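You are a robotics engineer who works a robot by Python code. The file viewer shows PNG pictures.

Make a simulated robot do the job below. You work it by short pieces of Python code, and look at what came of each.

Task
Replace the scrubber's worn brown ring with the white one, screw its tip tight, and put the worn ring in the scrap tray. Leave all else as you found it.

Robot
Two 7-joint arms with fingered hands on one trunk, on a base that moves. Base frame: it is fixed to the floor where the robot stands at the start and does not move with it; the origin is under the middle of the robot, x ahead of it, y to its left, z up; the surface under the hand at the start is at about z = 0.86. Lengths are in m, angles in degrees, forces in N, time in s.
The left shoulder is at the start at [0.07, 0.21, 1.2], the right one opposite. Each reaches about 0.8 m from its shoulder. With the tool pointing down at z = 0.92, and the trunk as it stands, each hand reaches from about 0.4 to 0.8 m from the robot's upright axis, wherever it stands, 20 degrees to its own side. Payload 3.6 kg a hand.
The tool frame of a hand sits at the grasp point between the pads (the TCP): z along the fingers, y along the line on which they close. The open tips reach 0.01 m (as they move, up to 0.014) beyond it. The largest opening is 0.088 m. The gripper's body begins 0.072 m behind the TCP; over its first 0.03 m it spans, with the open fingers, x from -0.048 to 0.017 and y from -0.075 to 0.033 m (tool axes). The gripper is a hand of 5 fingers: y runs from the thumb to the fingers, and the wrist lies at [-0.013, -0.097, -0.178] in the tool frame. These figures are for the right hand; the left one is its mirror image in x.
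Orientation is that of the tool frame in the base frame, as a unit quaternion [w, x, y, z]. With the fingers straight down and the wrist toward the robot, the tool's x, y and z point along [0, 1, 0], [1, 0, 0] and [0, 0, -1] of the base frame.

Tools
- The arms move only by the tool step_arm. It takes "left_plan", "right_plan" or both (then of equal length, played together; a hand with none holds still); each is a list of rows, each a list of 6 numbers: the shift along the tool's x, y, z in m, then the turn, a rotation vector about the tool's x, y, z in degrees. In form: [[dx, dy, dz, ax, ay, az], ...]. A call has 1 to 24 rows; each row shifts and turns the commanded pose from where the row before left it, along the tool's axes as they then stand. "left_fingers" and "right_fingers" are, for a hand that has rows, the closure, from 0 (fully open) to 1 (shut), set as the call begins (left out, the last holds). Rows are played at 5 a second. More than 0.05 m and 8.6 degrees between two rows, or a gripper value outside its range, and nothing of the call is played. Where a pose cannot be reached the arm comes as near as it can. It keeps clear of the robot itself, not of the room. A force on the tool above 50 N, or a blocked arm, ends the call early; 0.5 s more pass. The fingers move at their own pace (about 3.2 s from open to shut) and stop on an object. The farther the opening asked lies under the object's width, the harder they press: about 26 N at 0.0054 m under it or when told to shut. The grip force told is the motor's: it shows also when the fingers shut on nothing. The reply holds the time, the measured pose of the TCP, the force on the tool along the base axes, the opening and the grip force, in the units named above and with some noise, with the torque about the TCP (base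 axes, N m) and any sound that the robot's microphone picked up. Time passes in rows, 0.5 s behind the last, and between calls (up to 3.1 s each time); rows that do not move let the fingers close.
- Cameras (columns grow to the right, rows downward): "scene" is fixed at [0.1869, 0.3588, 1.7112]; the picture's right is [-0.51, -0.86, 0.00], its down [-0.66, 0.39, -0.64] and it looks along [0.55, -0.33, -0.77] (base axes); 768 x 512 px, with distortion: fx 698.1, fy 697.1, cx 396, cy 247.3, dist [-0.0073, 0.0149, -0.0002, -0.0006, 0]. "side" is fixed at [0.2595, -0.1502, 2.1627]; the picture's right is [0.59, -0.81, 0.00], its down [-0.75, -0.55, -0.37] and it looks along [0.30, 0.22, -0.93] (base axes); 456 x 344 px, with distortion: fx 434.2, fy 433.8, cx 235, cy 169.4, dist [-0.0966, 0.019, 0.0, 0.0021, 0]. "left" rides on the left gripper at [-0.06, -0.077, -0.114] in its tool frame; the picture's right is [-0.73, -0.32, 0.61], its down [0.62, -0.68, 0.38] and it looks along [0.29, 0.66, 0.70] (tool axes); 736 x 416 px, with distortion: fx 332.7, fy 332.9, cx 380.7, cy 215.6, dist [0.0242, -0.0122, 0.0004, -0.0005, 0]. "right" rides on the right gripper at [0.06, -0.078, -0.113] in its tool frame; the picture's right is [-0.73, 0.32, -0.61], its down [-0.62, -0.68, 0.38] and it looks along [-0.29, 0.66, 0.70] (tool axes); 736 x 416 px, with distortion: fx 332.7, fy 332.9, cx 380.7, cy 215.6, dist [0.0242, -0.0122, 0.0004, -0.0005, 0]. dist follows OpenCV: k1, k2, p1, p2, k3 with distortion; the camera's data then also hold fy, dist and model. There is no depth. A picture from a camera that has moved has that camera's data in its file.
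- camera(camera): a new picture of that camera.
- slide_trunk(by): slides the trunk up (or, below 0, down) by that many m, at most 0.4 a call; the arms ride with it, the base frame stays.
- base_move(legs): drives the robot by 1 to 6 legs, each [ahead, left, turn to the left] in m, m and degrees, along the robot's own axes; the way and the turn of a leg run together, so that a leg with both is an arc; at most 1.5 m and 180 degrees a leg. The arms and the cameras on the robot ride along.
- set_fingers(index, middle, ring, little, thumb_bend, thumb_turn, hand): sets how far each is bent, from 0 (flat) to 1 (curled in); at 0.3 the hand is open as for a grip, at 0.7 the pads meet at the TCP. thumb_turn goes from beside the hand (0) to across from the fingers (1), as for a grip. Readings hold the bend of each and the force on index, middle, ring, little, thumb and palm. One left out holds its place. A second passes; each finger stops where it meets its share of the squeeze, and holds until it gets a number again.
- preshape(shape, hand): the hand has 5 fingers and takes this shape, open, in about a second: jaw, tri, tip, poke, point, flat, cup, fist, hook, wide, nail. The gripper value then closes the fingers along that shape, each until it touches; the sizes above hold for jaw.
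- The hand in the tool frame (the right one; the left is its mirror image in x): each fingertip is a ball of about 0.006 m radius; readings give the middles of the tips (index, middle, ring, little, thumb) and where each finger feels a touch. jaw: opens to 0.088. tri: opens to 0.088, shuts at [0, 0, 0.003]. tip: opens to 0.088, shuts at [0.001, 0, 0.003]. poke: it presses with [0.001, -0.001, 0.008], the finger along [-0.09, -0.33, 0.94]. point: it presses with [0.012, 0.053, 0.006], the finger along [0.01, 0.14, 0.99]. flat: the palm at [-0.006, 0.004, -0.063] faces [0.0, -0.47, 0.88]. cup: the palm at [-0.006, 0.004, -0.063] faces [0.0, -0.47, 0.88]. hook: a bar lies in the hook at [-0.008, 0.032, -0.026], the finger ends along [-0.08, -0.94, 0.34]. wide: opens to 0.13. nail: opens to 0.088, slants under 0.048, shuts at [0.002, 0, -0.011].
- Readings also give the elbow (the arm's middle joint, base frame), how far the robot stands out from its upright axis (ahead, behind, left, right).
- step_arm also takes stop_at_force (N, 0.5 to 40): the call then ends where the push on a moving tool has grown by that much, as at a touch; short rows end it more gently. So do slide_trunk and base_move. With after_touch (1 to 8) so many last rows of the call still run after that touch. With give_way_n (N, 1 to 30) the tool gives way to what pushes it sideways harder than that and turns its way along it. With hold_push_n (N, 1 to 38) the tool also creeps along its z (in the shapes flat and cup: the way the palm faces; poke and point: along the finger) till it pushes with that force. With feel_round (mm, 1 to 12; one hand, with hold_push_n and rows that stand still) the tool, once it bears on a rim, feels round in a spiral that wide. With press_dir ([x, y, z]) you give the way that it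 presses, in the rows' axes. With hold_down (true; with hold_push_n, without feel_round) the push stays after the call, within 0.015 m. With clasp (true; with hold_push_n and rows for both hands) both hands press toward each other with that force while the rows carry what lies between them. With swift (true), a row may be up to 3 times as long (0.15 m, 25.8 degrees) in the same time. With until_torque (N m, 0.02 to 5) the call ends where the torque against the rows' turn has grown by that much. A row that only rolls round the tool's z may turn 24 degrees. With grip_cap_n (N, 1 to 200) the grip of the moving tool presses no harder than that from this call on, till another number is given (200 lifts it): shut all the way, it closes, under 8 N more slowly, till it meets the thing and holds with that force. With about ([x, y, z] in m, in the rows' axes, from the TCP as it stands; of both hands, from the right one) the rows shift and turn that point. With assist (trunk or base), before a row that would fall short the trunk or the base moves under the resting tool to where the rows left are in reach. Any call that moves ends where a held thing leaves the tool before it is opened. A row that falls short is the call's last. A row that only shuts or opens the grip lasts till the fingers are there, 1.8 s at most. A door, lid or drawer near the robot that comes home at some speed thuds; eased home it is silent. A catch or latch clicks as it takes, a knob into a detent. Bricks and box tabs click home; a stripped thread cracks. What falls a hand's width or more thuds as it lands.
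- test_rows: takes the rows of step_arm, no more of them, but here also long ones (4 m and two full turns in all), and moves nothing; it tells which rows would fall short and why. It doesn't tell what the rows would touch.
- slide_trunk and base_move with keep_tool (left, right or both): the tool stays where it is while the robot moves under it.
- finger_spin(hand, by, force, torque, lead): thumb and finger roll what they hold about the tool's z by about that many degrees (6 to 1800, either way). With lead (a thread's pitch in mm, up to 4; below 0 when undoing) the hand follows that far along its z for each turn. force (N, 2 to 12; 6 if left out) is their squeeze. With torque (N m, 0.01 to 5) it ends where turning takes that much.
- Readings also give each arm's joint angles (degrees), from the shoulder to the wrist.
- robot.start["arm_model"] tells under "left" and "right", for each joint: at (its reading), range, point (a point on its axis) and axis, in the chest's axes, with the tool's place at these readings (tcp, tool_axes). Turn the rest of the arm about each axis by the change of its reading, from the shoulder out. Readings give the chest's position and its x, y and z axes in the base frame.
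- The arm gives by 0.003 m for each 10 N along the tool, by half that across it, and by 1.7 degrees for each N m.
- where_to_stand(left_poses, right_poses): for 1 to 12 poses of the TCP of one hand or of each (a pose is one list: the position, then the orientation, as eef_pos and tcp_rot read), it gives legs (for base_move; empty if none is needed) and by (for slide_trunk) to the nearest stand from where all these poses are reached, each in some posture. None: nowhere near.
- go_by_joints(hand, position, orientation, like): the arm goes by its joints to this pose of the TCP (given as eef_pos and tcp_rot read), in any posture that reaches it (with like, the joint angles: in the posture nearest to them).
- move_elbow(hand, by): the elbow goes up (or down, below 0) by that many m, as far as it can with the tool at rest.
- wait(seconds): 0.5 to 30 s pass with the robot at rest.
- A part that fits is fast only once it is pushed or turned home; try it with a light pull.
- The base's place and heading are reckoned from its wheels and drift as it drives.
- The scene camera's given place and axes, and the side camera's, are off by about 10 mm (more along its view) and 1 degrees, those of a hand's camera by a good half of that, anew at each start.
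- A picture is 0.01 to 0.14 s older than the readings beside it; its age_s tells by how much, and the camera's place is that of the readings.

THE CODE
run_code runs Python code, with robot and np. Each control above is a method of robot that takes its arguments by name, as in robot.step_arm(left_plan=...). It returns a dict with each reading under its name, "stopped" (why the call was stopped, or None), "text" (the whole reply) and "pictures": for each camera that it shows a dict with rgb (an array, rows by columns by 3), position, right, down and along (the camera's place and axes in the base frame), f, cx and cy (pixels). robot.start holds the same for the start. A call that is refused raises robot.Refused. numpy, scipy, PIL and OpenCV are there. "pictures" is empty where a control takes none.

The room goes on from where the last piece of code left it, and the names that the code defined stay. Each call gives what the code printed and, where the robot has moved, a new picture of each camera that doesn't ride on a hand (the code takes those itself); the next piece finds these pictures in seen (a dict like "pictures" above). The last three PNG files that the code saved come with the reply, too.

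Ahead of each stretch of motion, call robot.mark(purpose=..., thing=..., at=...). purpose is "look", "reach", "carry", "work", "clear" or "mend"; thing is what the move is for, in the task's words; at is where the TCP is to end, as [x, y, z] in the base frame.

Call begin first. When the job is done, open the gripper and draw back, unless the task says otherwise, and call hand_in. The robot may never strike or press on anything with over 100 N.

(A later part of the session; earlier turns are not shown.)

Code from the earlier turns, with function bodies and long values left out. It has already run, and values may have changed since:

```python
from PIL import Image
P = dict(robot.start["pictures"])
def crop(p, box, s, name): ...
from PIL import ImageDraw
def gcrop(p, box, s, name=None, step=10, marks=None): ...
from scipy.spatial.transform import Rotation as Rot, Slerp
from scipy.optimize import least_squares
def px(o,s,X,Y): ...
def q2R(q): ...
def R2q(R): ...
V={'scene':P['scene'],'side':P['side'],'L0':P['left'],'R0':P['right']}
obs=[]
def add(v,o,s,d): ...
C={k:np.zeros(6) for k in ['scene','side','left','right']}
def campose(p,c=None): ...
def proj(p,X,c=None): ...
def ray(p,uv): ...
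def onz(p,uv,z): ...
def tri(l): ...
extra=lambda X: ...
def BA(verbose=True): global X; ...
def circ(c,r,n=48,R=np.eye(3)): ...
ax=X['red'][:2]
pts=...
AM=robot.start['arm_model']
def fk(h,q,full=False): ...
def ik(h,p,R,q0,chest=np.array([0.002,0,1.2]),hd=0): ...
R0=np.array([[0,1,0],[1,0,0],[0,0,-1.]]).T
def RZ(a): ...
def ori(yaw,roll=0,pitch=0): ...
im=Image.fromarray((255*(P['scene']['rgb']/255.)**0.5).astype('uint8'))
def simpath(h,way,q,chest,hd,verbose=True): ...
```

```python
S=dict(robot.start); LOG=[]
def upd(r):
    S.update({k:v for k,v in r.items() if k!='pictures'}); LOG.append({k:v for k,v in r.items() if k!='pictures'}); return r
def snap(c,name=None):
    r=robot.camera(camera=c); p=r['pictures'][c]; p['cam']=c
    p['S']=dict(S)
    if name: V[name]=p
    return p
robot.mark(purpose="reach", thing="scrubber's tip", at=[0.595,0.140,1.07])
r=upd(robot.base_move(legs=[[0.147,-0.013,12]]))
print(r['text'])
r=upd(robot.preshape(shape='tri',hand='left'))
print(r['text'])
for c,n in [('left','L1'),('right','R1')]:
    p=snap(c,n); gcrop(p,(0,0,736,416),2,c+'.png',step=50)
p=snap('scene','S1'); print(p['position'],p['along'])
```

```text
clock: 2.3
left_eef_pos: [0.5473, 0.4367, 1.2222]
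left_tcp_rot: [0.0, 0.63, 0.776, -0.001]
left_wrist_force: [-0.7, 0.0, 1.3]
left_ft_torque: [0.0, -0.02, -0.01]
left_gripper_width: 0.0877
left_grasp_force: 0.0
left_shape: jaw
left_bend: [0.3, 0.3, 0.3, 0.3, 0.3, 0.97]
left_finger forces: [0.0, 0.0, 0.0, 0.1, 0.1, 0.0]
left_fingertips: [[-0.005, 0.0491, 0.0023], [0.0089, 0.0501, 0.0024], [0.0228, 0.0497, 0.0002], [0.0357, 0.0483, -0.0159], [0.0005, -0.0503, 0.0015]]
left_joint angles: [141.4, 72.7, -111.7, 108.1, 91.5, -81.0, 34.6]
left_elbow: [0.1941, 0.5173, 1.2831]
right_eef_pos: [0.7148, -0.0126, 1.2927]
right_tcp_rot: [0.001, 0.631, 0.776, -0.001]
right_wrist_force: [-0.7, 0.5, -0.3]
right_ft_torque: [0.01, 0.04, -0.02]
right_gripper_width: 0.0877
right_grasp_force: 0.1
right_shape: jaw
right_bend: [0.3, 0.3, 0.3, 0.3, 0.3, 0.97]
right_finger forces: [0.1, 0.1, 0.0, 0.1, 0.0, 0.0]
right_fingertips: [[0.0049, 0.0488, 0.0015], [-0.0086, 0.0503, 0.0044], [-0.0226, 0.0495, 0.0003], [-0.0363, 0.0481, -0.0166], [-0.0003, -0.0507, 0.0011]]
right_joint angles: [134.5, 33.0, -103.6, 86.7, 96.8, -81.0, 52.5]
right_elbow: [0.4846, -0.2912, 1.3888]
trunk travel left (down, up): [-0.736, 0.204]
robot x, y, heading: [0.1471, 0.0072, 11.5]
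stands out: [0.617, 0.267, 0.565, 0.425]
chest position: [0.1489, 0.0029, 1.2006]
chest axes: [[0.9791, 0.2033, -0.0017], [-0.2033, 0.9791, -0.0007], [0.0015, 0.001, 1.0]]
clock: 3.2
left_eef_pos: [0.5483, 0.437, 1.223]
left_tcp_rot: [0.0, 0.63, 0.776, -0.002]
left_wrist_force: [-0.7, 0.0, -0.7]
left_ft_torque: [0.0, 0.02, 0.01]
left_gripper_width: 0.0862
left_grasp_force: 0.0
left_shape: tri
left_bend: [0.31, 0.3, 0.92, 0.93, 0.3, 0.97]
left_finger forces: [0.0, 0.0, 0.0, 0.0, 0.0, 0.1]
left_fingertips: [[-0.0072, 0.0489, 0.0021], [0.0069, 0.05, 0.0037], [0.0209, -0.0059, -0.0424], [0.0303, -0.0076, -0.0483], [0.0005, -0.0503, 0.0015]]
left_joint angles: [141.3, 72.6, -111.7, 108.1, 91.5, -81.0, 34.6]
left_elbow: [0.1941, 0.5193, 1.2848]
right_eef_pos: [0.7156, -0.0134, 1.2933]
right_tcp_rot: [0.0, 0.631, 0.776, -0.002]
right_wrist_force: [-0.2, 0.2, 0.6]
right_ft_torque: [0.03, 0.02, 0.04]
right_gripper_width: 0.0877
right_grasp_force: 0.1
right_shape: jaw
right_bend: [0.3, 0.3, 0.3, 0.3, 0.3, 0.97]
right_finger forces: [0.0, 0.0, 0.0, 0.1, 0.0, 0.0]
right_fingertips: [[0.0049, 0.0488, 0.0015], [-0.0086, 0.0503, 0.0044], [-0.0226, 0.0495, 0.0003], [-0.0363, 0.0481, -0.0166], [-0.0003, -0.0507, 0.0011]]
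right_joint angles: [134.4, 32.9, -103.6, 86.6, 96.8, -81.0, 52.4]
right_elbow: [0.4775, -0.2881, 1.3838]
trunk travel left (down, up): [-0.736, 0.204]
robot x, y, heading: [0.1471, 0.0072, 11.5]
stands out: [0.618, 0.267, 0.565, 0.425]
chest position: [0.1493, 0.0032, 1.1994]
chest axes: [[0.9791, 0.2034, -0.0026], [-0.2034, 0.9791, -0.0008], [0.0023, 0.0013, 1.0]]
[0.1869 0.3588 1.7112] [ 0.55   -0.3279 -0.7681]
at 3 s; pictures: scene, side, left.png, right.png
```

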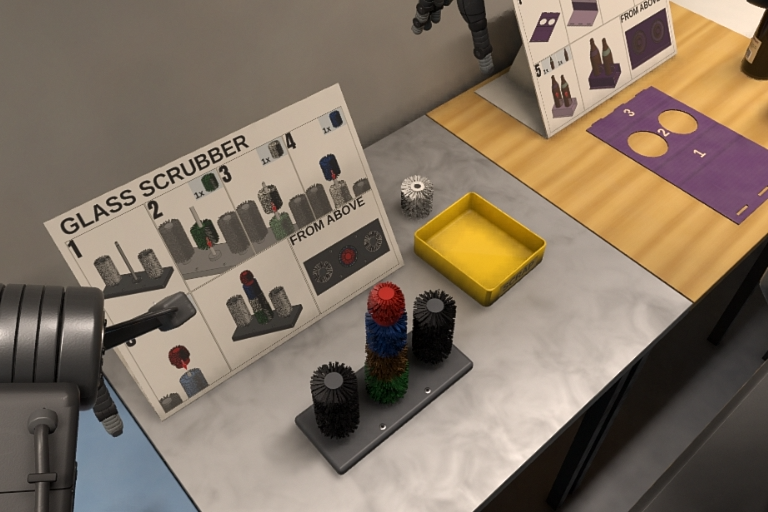

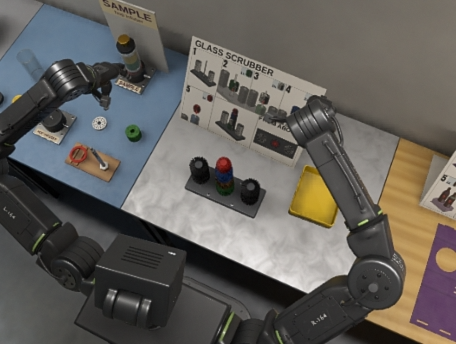

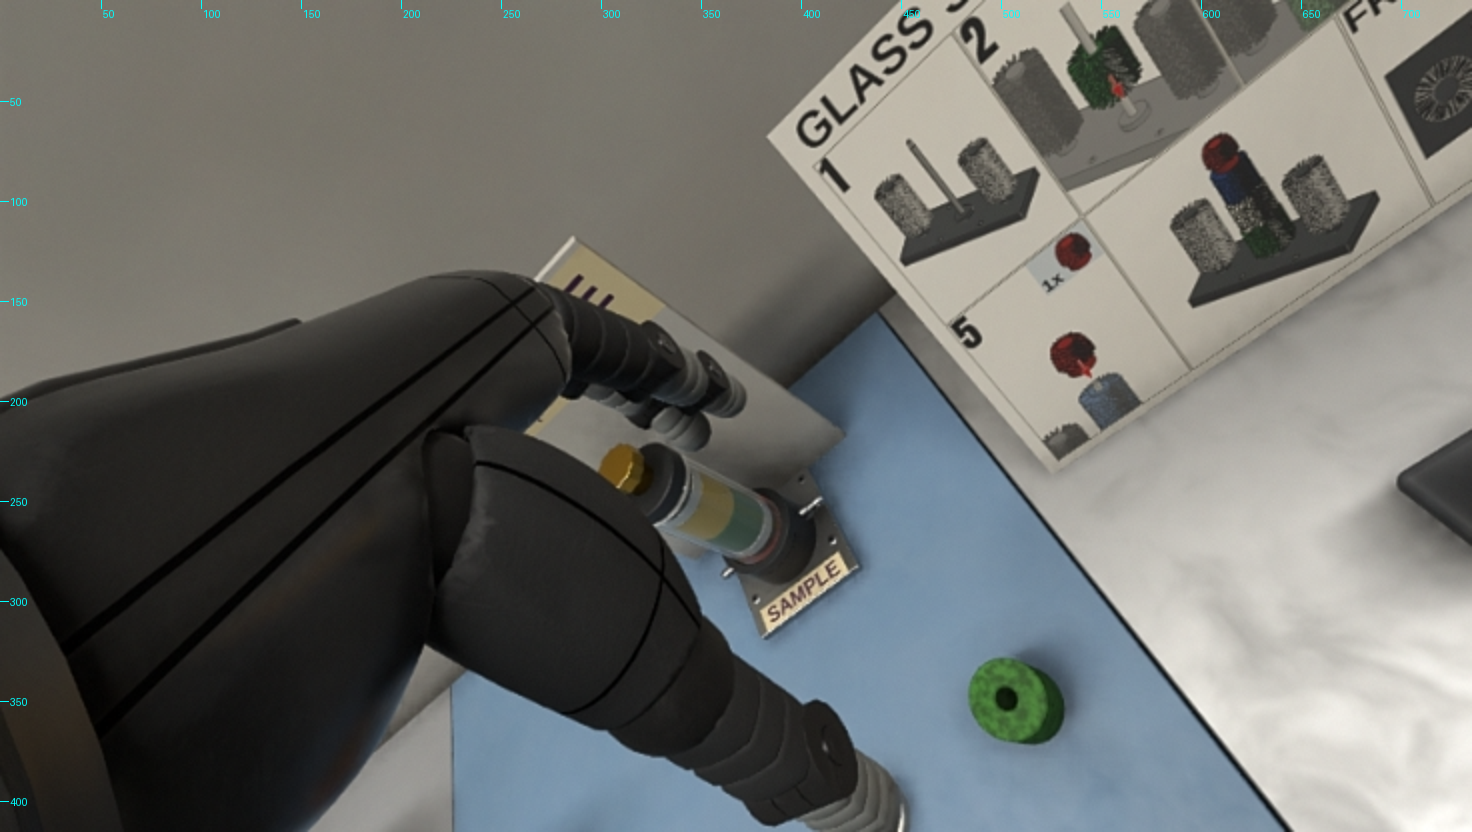

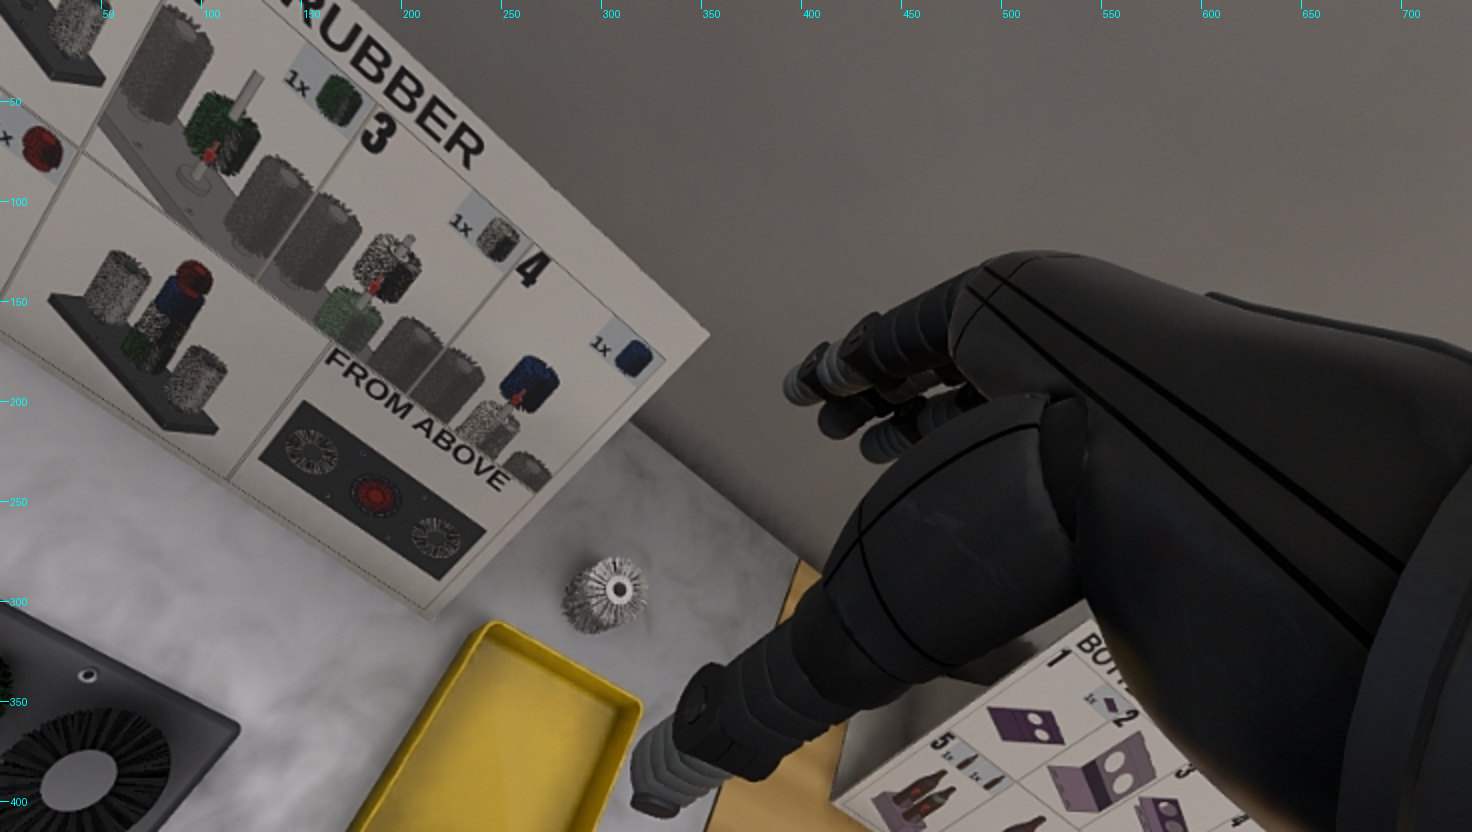

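```python
def pose(h): return np.array(S[h+'_eef_pos'],float), q2R(S[h+'_tcp_rot'])
CMD={h:pose(h) for h in ('left','right')}
def mkpath(start,way,v=0.04,w=7.5,blend=0.03,ease=2,nmin=1):
    ps=[np.array(start[0],float)]+[np.array(p,float) for p,_ in way]
    Rs=[start[1]]
    for _,R in way: Rs.append(Rs[-1] if R is None else R)
    cost=[max(np.linalg.norm(ps[i+1]-ps[i])/v,np.degrees(Rot.from_matrix(Rs[i].T@Rs[i+1]).magnitude())/w,1e-4) for i in range(len(ps)-1)]
    cs=np.r_[0,np.cumsum(cost)]; sl=Slerp(cs,Rot.from_matrix(Rs)); ps=np.array(ps)
    lin=lambda s: np.array([np.interp(s,cs,ps[:,k]) for k in range(3)])
    def at(s):
        for i in range(1,len(ps)-1):
            a=min(.5,blend/max(np.linalg.norm(ps[i]-ps[i-1]),1e-6))*cost[i-1]; b=min(.5,blend/max(np.linalg.norm(ps[i+1]-ps[i]),1e-6))*cost[i]
            if blend>0 and cs[i]-a<s<cs[i]+b:
                u=(s-cs[i]+a)/(a+b)
                return (1-u)**2*lin(cs[i]-a)+2*u*(1-u)*ps[i]+u*u*lin(cs[i]+b)
        return lin(s)
    n=nmin
    while True:
        wt=np.array([min(1,(i+1)/(ease+1),(n-i)/(ease+1)) for i in range(n)])
        if wt.sum()>=cs[-1]-1e-9: break
        n+=1
    ss=np.clip(np.cumsum(wt)/wt.sum()*cs[-1],0,cs[-1])
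    return [(at(s),sl(s).as_matrix()) for s in ss]
def torows(start,path):
    p,R=start; rows=[]
    for p1,R1 in path:
        rows.append([float(x) for x in np.r_[R.T@(p1-p),np.degrees(Rot.from_matrix(R.T@R1).as_rotvec())]]); p,R=p1,R1
    return rows
def brief(h,r=None):
    p,R=pose(h)
    print(h,'t',S['clock'],'pos',p,'err mm',np.round((p-CMD[h][0])*1000,1),'rot err',np.round(np.degrees(Rot.from_matrix(R@CMD[h][1].T).as_rotvec()),1),'F',S[h+'_wrist_force'],'T',S[h+'_ft_torque'],'w',S[h+'_gripper_width'],'grip',S[h+'_grasp_force'],S[h+'_finger forces'],'q',S[h+'_joint angles'],'stopped',S.get('stopped'))
    if r is not None:
        for l in r['text'].split('\n'):
            if l.split(':')[0] not in robot.start: print('   >',l)
def go(h,way,fingers=None,hold=0,v=0.04,w=7.5,blend=0.03,ease=2,nmin=1,**kw):
    path=mkpath(CMD[h],way,v,w,blend,ease,nmin) if way else []
    path+= [path[-1] if path else CMD[h]]*hold
    while path:
        part,path=path[:24],path[24:]
        a={h+'_plan':torows(CMD[h],part)}
        if fingers is not None: a[h+'_fingers']=fingers
        r=upd(robot.step_arm(**a,**kw)); CMD[h]=part[-1]
        brief(h,r)
        if r['stopped'] or any(k in kw for k in('hold_push_n','give_way_n')):
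            CMD[h]=pose(h); break
    return r
def test(h,way,**kw):
    path=mkpath(CMD[h],way,**kw)
    if len(path)>24: path=[path[int(i)] for i in np.linspace(0,len(path)-1,24)]
    print(len(path),robot.test_rows(**{h+'_plan':torows(CMD[h],path)})['text'])
for n in ['cTL','green','f4']: print(n,proj(V['L1'],X[n])*2)
for n in ['cTR','white','bR','f3']: print(n,proj(V['R1'],X[n])*2)
way=[([0.590,0.19,1.15],ori(-85)),([0.595,0.140,1.12],ori(-105))]
test('left',way)
robot.mark(purpose="reach", thing="scrubber's tip", at=[0.595,0.140,1.07])
r=go('left',way)
print(r['pictures'].keys())
p=snap('left','L2'); gcrop(p,(0,0,736,416),2,'left.png',step=50,marks=proj(p,np.array(list(X.values()))))
r=robot.camera(camera='right'); print(r['text'])
```

```text
cTL [764.9358 138.4705]
green [1004.0845  698.8552]
f4 [1425.3613  158.3069]
cTR [708.6608 331.4869]
white [617.7834 587.7027]
bR [ 76.796  777.5891]
f3 [437.4386 578.9242]
18 every row is in reach
left fingertips at the last pose, as now bent (base frame): [[0.574, 0.094, 1.118], [0.588, 0.089, 1.117], [0.616, 0.139, 1.162], [0.625, 0.139, 1.168], [0.607, 0.187, 1.12]]
left t 8.0 pos [0.5946 0.1393 1.1204] err mm [-0.4 -0.7  0.4] rot err [-0.  -0.2 -0.1] F [0.1, 0.1, -0.2] T [0.01, -0.03, -0.02] w 0.0862 grip 0.0 [0.1, 0.0, 0.1, 0.1, 0.0, 0.1] q [107.9, 32.8, -97.6, 90.0, 137.5, -74.3, -64.2] stopped None
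   > left joints allow a turn about the tool's z of: [20.0, -200.0]
dict_keys([])
taken
at 8 s; pictures: scene, side, left.png
```

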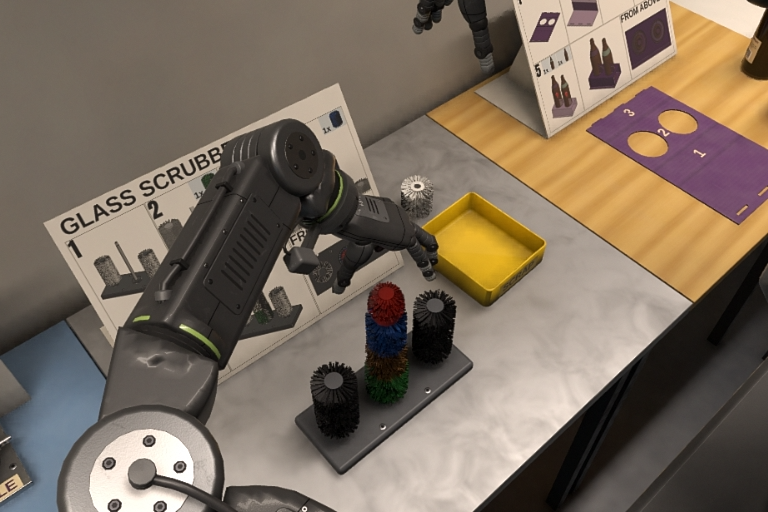

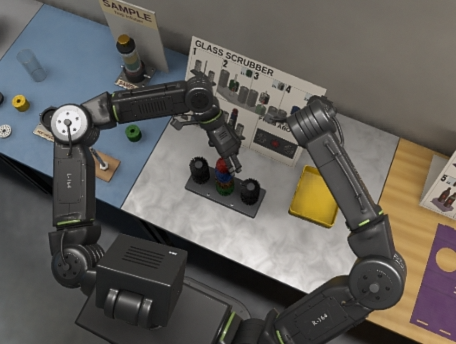

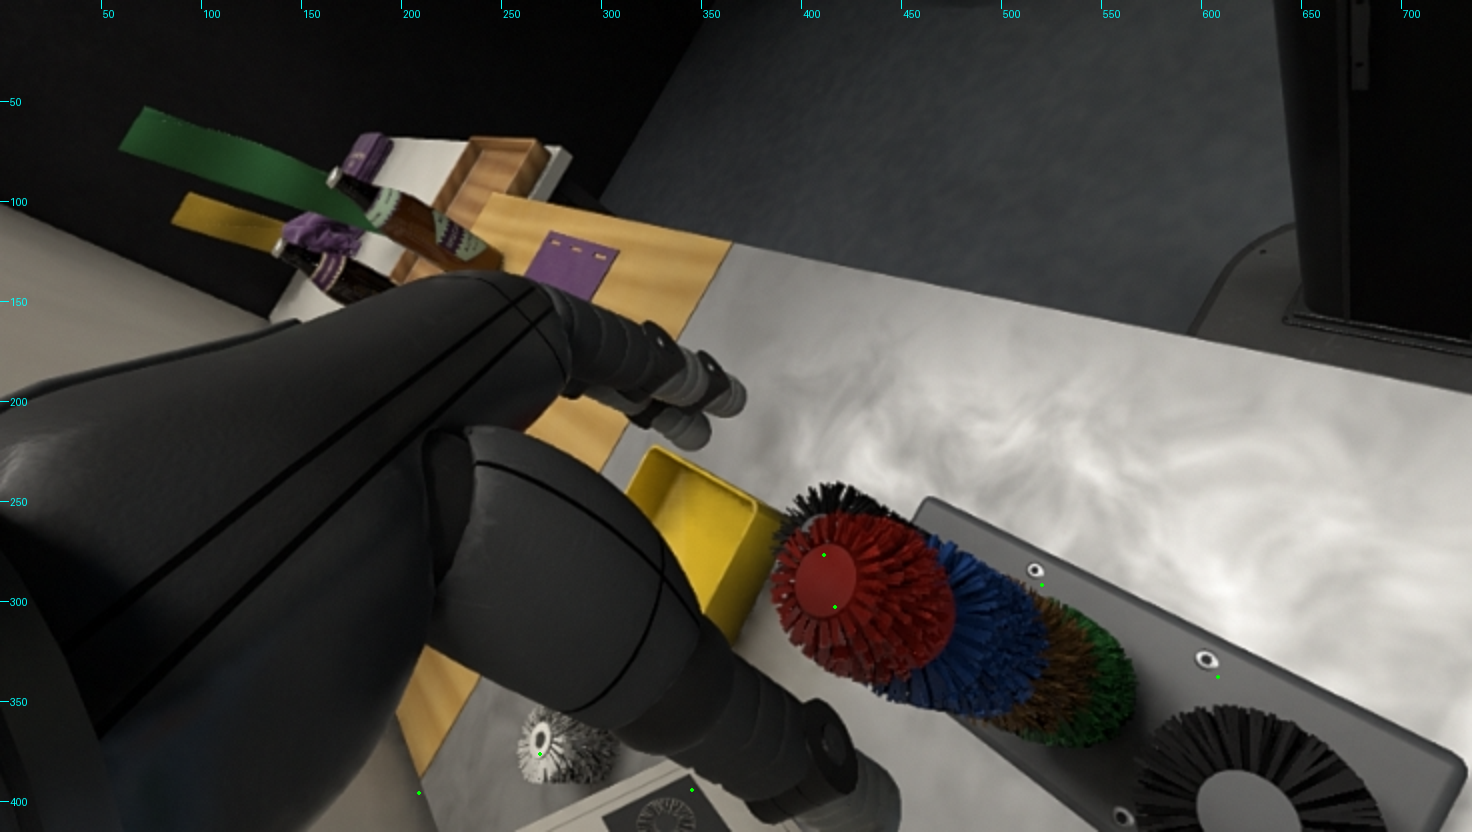

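```python
def tips(p,h=None):
    h=h or p['cam']; s=p['S']; return np.array(s[h+'_eef_pos'])+np.array(s[h+'_fingertips'])@q2R(s[h+'_tcp_rot']).T
def bright(p,g=0.6):
    q=dict(p); q['rgb']=(255*(p['rgb']/255.)**g).astype('uint8'); return q
def patches(items,name,half=12,s=10,cols=6):
    W=2*half*s; rows=(len(items)+cols-1)//cols
    out=Image.new('RGB',(W*min(cols,len(items)),W*rows)); org=[]
    for i,(v,n,uv) in enumerate(items):
        x0,y0=int(round(uv[0]))-half,int(round(uv[1]))-half
        im=Image.fromarray(bright(V[v],.75)['rgb']).crop((x0,y0,x0+2*half,y0+2*half)).resize((W,W),Image.BICUBIC)
        d=ImageDraw.Draw(im); a,b=(uv[0]-x0+.5)*s,(uv[1]-y0+.5)*s
        d.line([(a-6,b),(a+6,b)],fill=(0,255,0)); d.line([(a,b-6),(a,b+6)],fill=(0,255,0)); d.text((3,3),v+' '+n,fill=(255,0,255))
        out.paste(im,(W*(i%cols),W*(i//cols))); org.append((v,n,(x0-2*half*(i%cols),y0-2*half*(i//cols)),s))
    out.save(name); return org
h2=lambda X,Y: px((0,0),2,X,Y)
it=[('L1','cTL',h2(766,137)),('L1','green',h2(1006,698)),('L1','f1',h2(1385,77)),('L1','f4',h2(1427,159)),
('R1','cTR',h2(710,335)),('R1','white',h2(619,590)),('R1','f1',h2(304,400)),('R1','f2',h2(487,531)),('R1','f3',h2(439,581)),('R1','f4',h2(258,459)),('R1','sBR',h2(88,675)),
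('L2','sR',h2(1035,570)),('L2','sL',h2(1207,660)),('L2','sBL',h2(1123,818)),('L2','white',h2(540,740)),('L2','f3',h2(692,773)),('L2','tf',h2(733,241)),('scene','tf',(693,302)),('side','sBR',px((170,130),7,494,373))]
org=patches(it,'a.png')
p=V['L2']
gcrop(bright(p),(310,150,500,416),5,'b.png',marks=proj(p,tips(p)))
p=snap('scene','S2')
gcrop(bright(p),(320,220,450,330),9,'c.png',marks=proj(p,tips(p,'left')))
for i in range(4): print(snap('left')['position'])
```

```text
[0.5539 0.2292 1.2339]
[0.5539 0.2292 1.2339]
[0.5539 0.2292 1.2339]
[0.5539 0.2292 1.2339]
at 8 s; pictures: a.png, b.png, c.png
```

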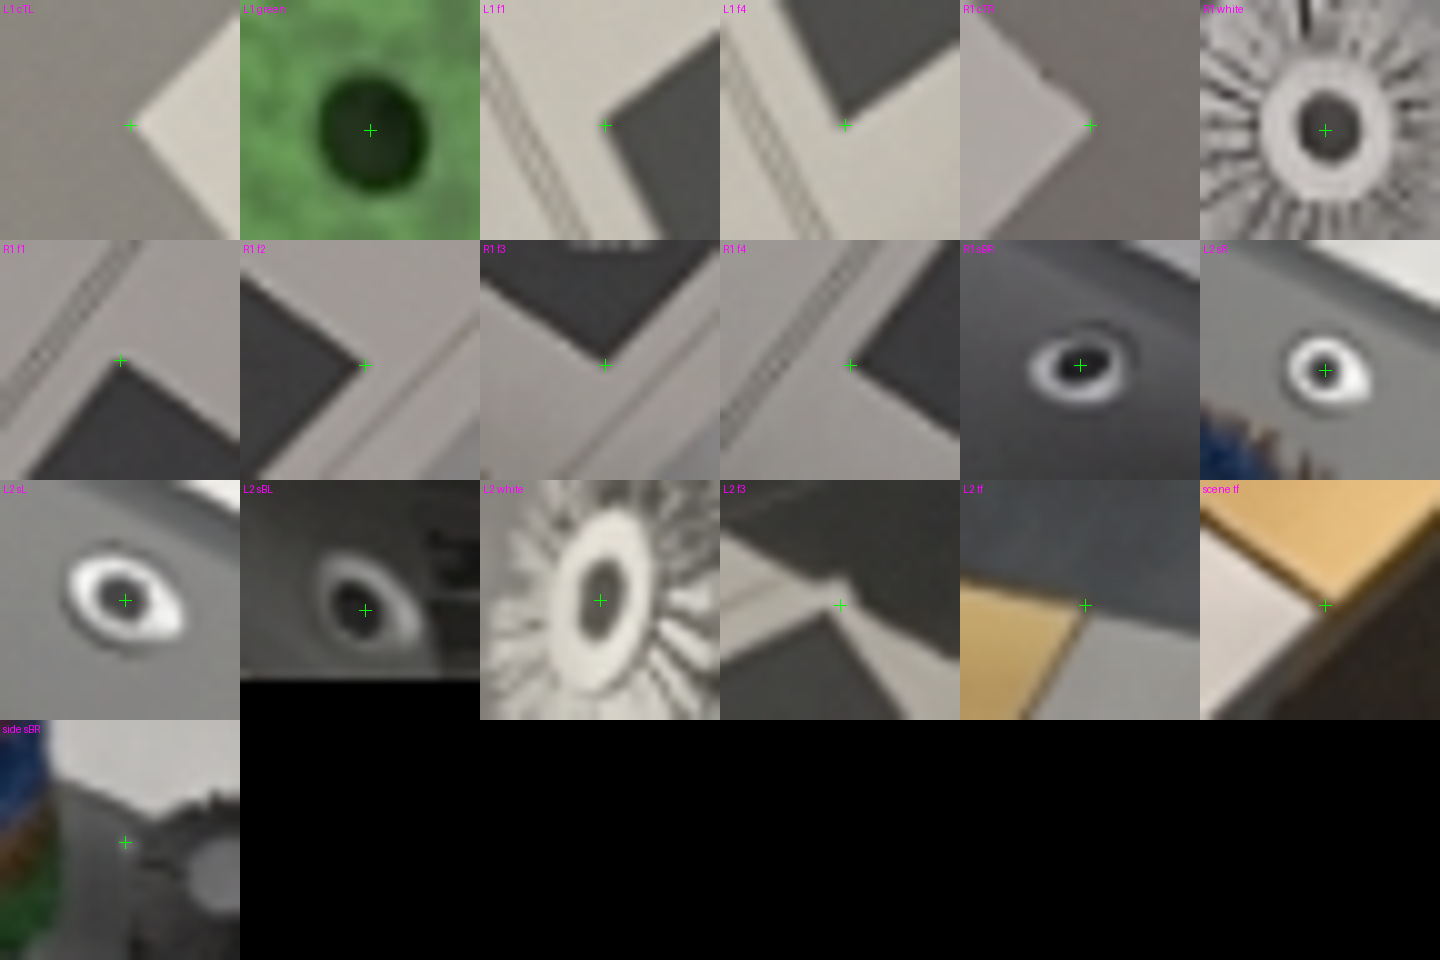

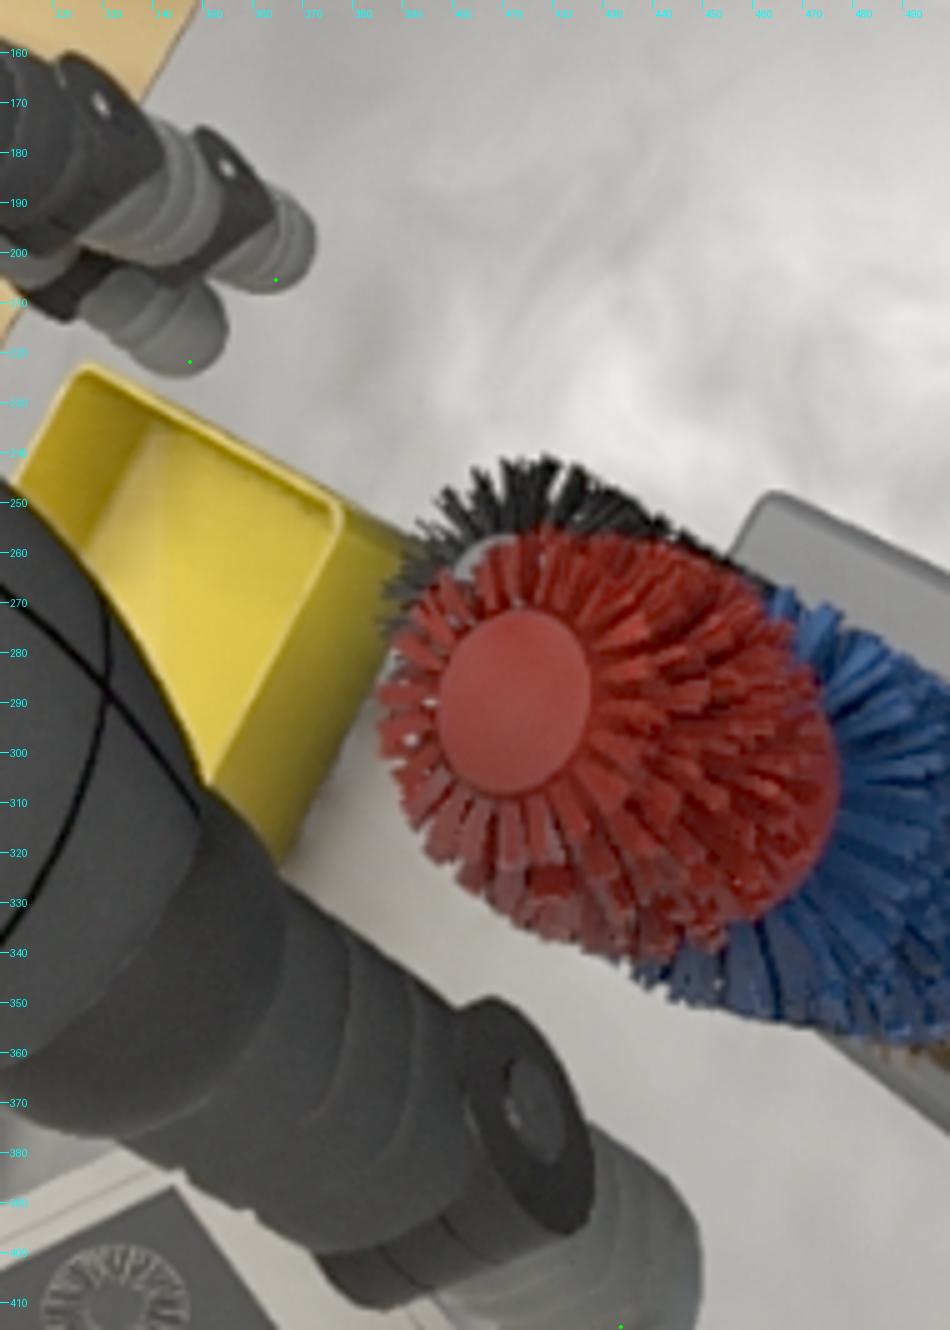

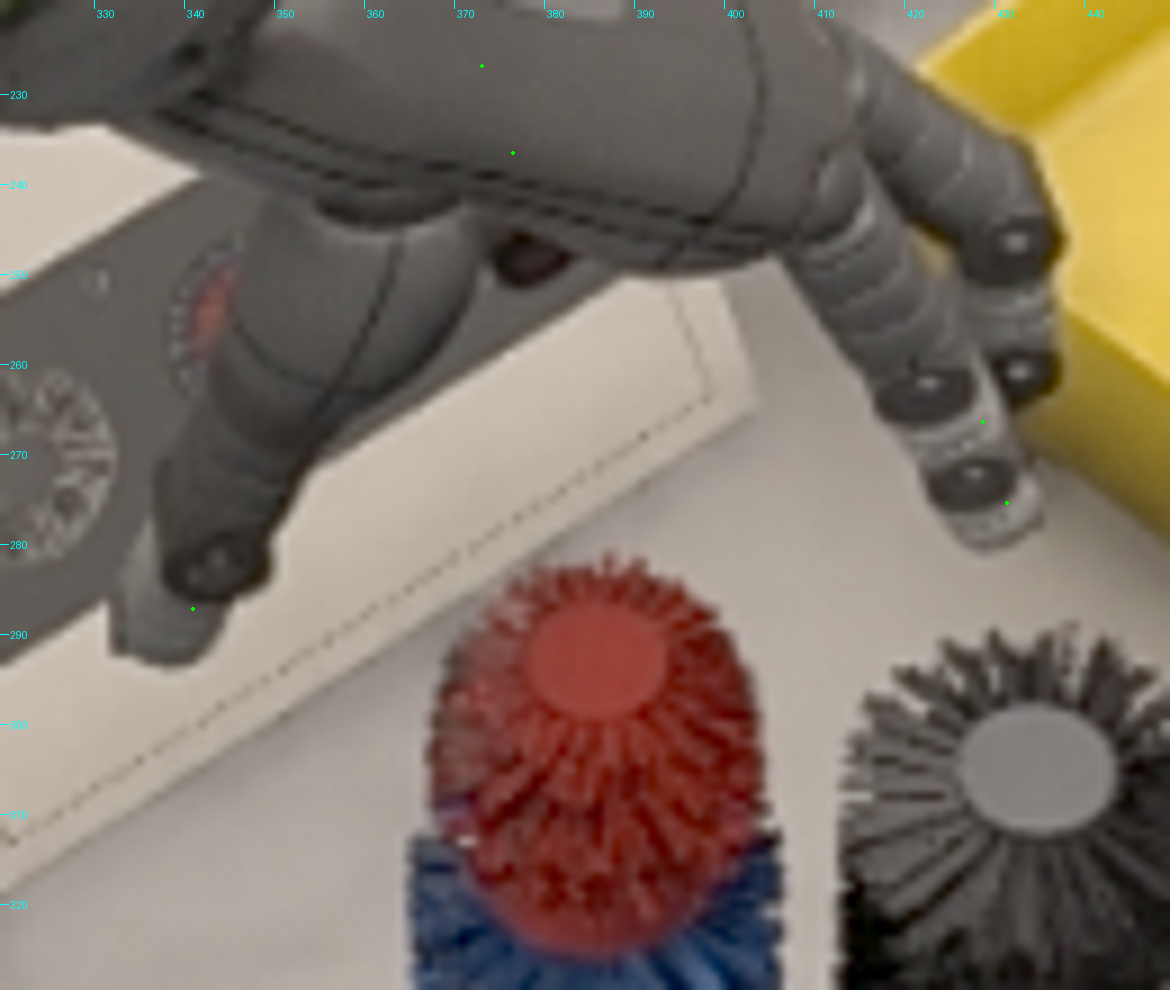

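```python
adj={('L1','green'):(.3,.3),('R1','white'):(.4,-.2),('L2','f3'):(-1.3,.6),('L2','white'):(.1,0),('scene','tf'):(0,.5),('L2','sBL'):(-.3,0)}
for v,n,uv in it:
    a=adj.get((v,n),(0,0)); obs.append((v,n,(uv[0]+a[0],uv[1]+a[1])))
add('L2',(310,150),5,dict(red=(515,703)))
add('R1',(0,0),2,dict(bR=(79,781)))
known=[]
t=tips(V['L2'])
known+=[('L2',t[0],px((310,150),5,262,241),1.2),('L2',t[1],px((310,150),5,175,325),1.2),('L2',t[4],px((310,150),5,600,1280),5)]
known+=[('scene',t[0],px((320,220),9,989,502),1.2),('scene',t[4],px((320,220),9,170,607),1.5)]
t=tips(V['R1'])
known+=[('R1',t[0],h2(805,385),1.5),('R1',t[1],h2(839,418),1.5),('R1',t[2],h2(881,443),1.5)]
def extra(X):
    r=[(X['bL'][2]-X['bR'][2])/0.0003,(X['sL'][2]-X['sR'][2])/0.0005,(X['cTL'][2]-X['cTR'][2])/0.0005,(X['tc'][2]-X['tf'][2])/0.001]
    r+=list(((X['bL']+X['bR'])/2-X['red'])[:2]/0.0004)
    return r
def vadj(p,d,pre=None):
    q=dict(p); o=p.get('orig',p)
    R=Rot.from_rotvec(d[3:]).as_matrix(); t=np.array(o['position'])+d[:3]
    if pre is not None:
        Rz=Rot.from_rotvec([0,0,pre[2]]).as_matrix(); t=Rz@t+[pre[0],pre[1],0]; R=Rz@R
    q['position']=t
    for k in('right','down','along'): q[k]=R@o[k]
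    q['orig']={k:o[k] for k in('position','right','down','along')}
    return q
def BA(verbose=True):
    global X
    names=sorted({n for _,n,_ in obs if sum(1 for o in obs if o[1]==n)>1})
    X0=np.array([tri([(V[v],uv) for v,n,uv in obs if n==m]) for m in names])
    cams=list(C); vs=sorted({v for v,_,_ in obs}); hv=[v for v in vs if V[v]['cam'] in('left','right')]
    o=27+6*len(hv)
    byv={v:([names.index(n) for w,n,uv in obs if w==v and n in names],np.array([uv for w,n,uv in obs if w==v and n in names])) for v in vs}
    raw={v:vadj(V[v],np.zeros(6)) for v,_,_,_ in known}
    def views(x):
        W=dict(V)
        for i,v in enumerate(hv): W[v]=vadj(V[v],x[27+6*i:33+6*i],x[24:27] if v in('L0','R0') else None)
        return W
    def res(x):
        cs={k:x[6*i:6*i+6] for i,k in enumerate(cams)}; W=views(x)
        XA=x[o:].reshape(-1,3); r=[]
        for v,(ix,uv) in byv.items(): r+=list(((proj(W[v],XA[ix],cs[V[v]['cam']])-uv)/0.35).ravel())
        for v,Xk,uv,sg in known: r+=list((proj(raw[v],np.array(Xk),cs[V[v]['cam']])-uv)/sg)
        for k in cams:
            s=1 if k in('scene','side') else 0.55
            r+=list(cs[k][:3]/(np.array([.006,.006,.01])*s))+list(cs[k][3:]/(np.radians(.7)*s))
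        r+=list(x[24:27]/[.004,.004,np.radians(.4)])
        r+=list((x[27:o].reshape(-1,6)/([.0006]*3+[np.radians(.12)]*3)).ravel())
        r+=extra(dict(zip(names,XA)))
        return np.array(r)
    s=least_squares(res,np.r_[np.concatenate([C[k] for k in cams]),np.zeros(o-24),X0.ravel()],x_scale=0.01,loss='soft_l1',f_scale=2,max_nfev=30)
    for i,k in enumerate(cams): C[k]=s.x[6*i:6*i+6]
    V.update(views(s.x))
    X=dict(zip(names,s.x[o:].reshape(-1,3)))
    cov=np.linalg.inv(s.jac.T@s.jac); sd=np.sqrt(np.diag(cov))[o:].reshape(-1,3)
    print('cost',s.cost,'pre',s.x[24:27])
    for k in cams: print(k,C[k][:3]*1000,np.degrees(C[k][3:]))
    for i,v in enumerate(hv): print(v,np.round(s.x[27+6*i:30+6*i]*1000,1),np.round(np.degrees(s.x[30+6*i:33+6*i]),2))
    print([(v,np.round(proj(raw[v],np.array(Xk))-uv,1).tolist()) for v,Xk,uv,sg in known])
    for n,e in zip(names,sd): print(n,X[n],np.round(e*1000,1),[ (v,np.round(proj(V[v],X[n])-uv,1).tolist()) for v,m,uv in obs if m==n] if verbose else '')
BA()
p=V['R1']; gcrop(bright(p,.5),(300,160,460,416),5,'b.png',marks=proj(p,tips(p)))
```

```text
cost 24.019018183183302 pre [ 0.0007 -0.0002 -0.003 ]
scene [ -1.5427   0.7364 -10.328 ] [ 0.7533 -0.4766 -1.391 ]
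side [-1.9751  3.1343  5.9913] [-0.051  -0.1477 -0.2966]
left [0.5212 1.4903 1.6263] [-0.2289 -0.0728  0.1152]
right [ 0.0659  5.5359 -0.9513] [-0.2639 -0.0389 -0.1775]
L0 [ 0.  -0.2  0.3] [ 0.01 -0.02 -0.07]
L1 [ 0.4 -0.3 -0.1] [-0.06 -0.07 -0.04]
L2 [-0.4  0.2 -0.4] [ 0.07 -0.01  0.03]
R0 [-0.   0.2  0.1] [-0.02  0.02  0.05]
R1 [0.4 0.  0.3] [ 0.   -0.07 -0.02]
[('L2', [-0.9, 1.3]), ('L2', [-0.4, 0.7]), ('L2', [-3.0, -3.1]), ('scene', [-0.5, -1.0]), ('scene', [0.2, -1.1]), ('R1', [1.1, 0.6]), ('R1', [-1.5, 0.1]), ('R1', [-0.7, 1.3])]
bL [0.5758 0.2185 0.9932] [0.8 0.7 1.7] [('scene', [0.1, -0.1]), ('side', [-0.2, 0.0]), ('L0', [-0.1, -0.0])]
bR [0.6101 0.0572 0.9933] [0.9 0.9 1.7] [('scene', [0.1, 0.2]), ('side', [-0.1, 0.0]), ('L0', [0.1, 0.1]), ('R0', [-0.0, -0.2]), ('R1', [0.2, -0.1])]
cTL [0.8519 0.4459 1.1239] [1.9 1.2 1.6] [('scene', [-0.1, 0.2]), ('side', [0.1, -0.3]), ('L0', [-0.1, -0.0]), ('L1', [0.4, -0.0])]
cTR [0.9277 0.0296 1.1237] [2.1 1.2 1.6] [('scene', [0.2, 0.2]), ('side', [-0.1, 0.1]), ('R0', [-0.1, -0.1]), ('R1', [0.3, -0.3])]
f1 [0.7963 0.1623 0.9435] [1.5 0.9 2.1] [('scene', [-0.0, -0.1]), ('side', [0.2, -0.1]), ('L0', [0.1, 0.1]), ('R0', [0.1, 0.2]), ('L1', [-0.1, -0.2]), ('R1', [-0.2, 0.0])]
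f2 [0.8208 0.0268 0.944 ] [1.7 1.2 2.1] [('scene', [-0.1, 0.0]), ('side', [-0.0, -0.2]), ('L0', [0.0, -0.1]), ('R0', [0.0, 0.1]), ('R1', [-0.0, 0.1])]
f3 [0.7927 0.0216 0.8943] [1.6 1.2 2.3] [('scene', [0.0, -0.1]), ('side', [-0.2, 0.2]), ('L0', [-0.2, 0.0]), ('R0', [-0.0, -0.1]), ('R1', [0.2, 0.2]), ('L2', [0.0, -0.0])]
f4 [0.768  0.1572 0.8945] [1.5 0.9 2.3] [('scene', [-0.1, -0.2]), ('side', [0.0, 0.2]), ('L0', [0.0, 0.1]), ('R0', [0.0, 0.0]), ('L1', [-0.1, -0.0]), ('R1', [-0.1, 0.1])]
fc [0.7942 0.092  0.9196] [1.6 1.  2.2] [('scene', [0.1, -0.1]), ('side', [-0.1, -0.3]), ('L0', [0.1, 0.2]), ('R0', [0.0, -0.0])]
green [0.568  0.498  0.8935] [1.6 1.9 4.7] [('side', [-0.0, 0.3]), ('L0', [-0.0, -0.1]), ('L1', [-0.1, 0.0])]
red [0.5932 0.1379 1.0913] [0.8 0.8 1.4] [('scene', [-0.1, 0.0]), ('side', [-0.1, 0.3]), ('L0', [-0.0, -0.1]), ('L2', [0.1, -0.0])]
sBR [0.6389 0.1088 0.8681] [1.2 1.4 6.1] [('R1', [-0.1, -0.2]), ('side', [0.9, 0.3])]
sL [0.5469 0.1695 0.8763] [0.8 0.8 2.2] [('scene', [-0.1, 0.1]), ('side', [-0.1, -0.3]), ('L0', [-0.1, 0.0]), ('L2', [-0.1, -0.2])]
sR [0.5638 0.0908 0.8764] [0.9 1.  2.2] [('scene', [0.0, -0.0]), ('side', [0.1, -0.4]), ('L0', [0.1, -0.1]), ('R0', [-0.0, 0.1]), ('L2', [0.1, 0.2])]
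tc [ 1.0868 -0.2205  0.8597] [3.5 2.5 3. ] [('scene', [0.0, -0.1]), ('side', [-0.0, 0.0]), ('R0', [-0.1, 0.0])]
tf [ 0.5014 -0.3465  0.8599] [1.7 3.  2.9] [('L2', [0.1, 0.1]), ('scene', [0.0, -0.0])]
white [ 0.8771 -0.0771  0.9139] [2.1 1.6 2.4] [('scene', [-0.1, 0.2]), ('side', [-0.0, 0.0]), ('R0', [0.2, -0.1]), ('R1', [-0.0, 0.2]), ('L2', [-0.1, 0.0])]
at 8 s; pictures: b.png
```

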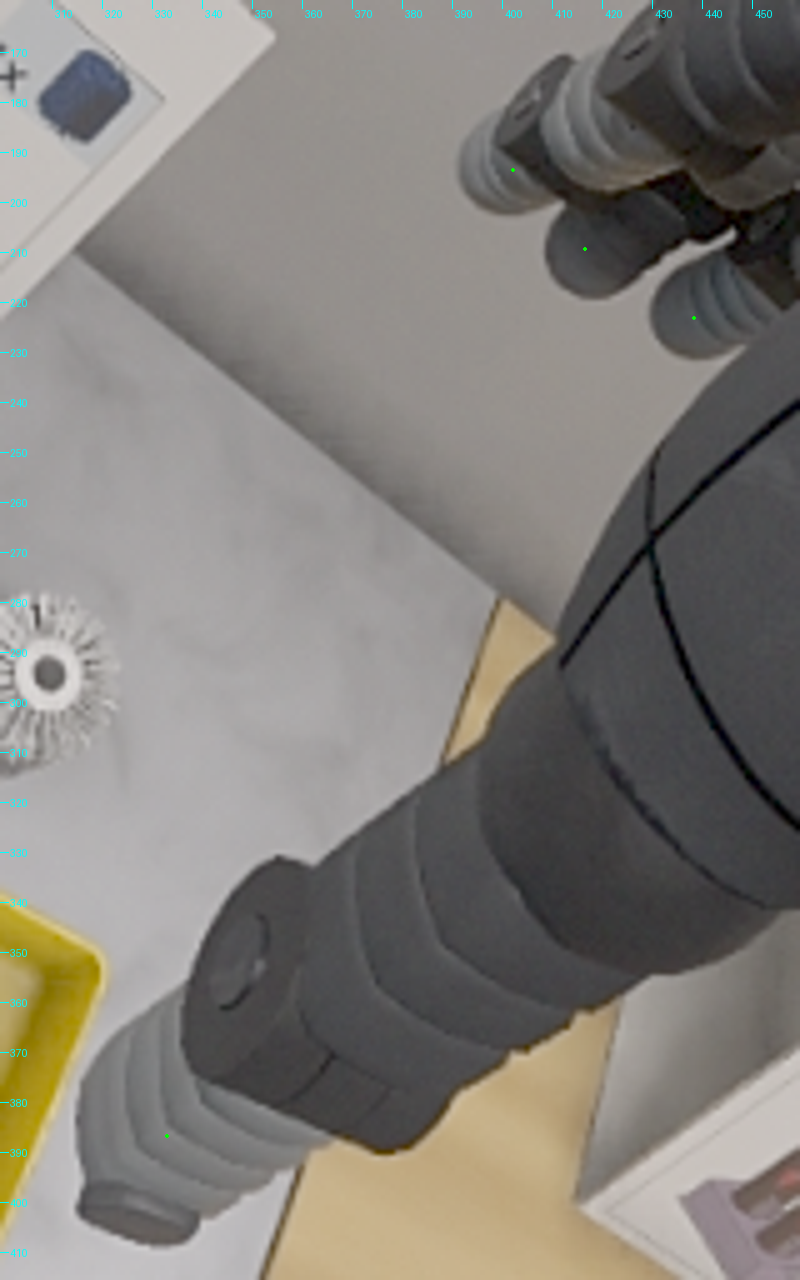

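```python
ax=X['red'][:2].copy()
def marks(p,cs):
    cols=[(0,255,0),(255,255,0),(0,255,255),(255,0,255),(255,255,255),(255,128,0)]
    return [(*m,cols[i%6]) for i,c in enumerate(cs) for m in proj(p,c)]
cs=[circ([*ax,1.0913],.009),circ([*ax,1.087],.017),circ([*ax,1.076],.0215),circ([*ax,1.065],.0215),circ([*ax,1.051],.018),circ([*ax,1.047],.0245),circ([*ax,.995],.0245),circ([*ax,.941],.0255)]
gcrop(bright(V['L2']),(375,235,585,385),7,'a.png',marks=marks(V['L2'],cs))
gcrop(bright(V['L0']),(590,10,700,210),6,'b.png',marks=marks(V['L0'],cs))
gcrop(bright(V['L1'],.8),(490,100,600,230),9,'c.png')
```

```text
at 8 s; pictures: a.png, b.png, c.png
```

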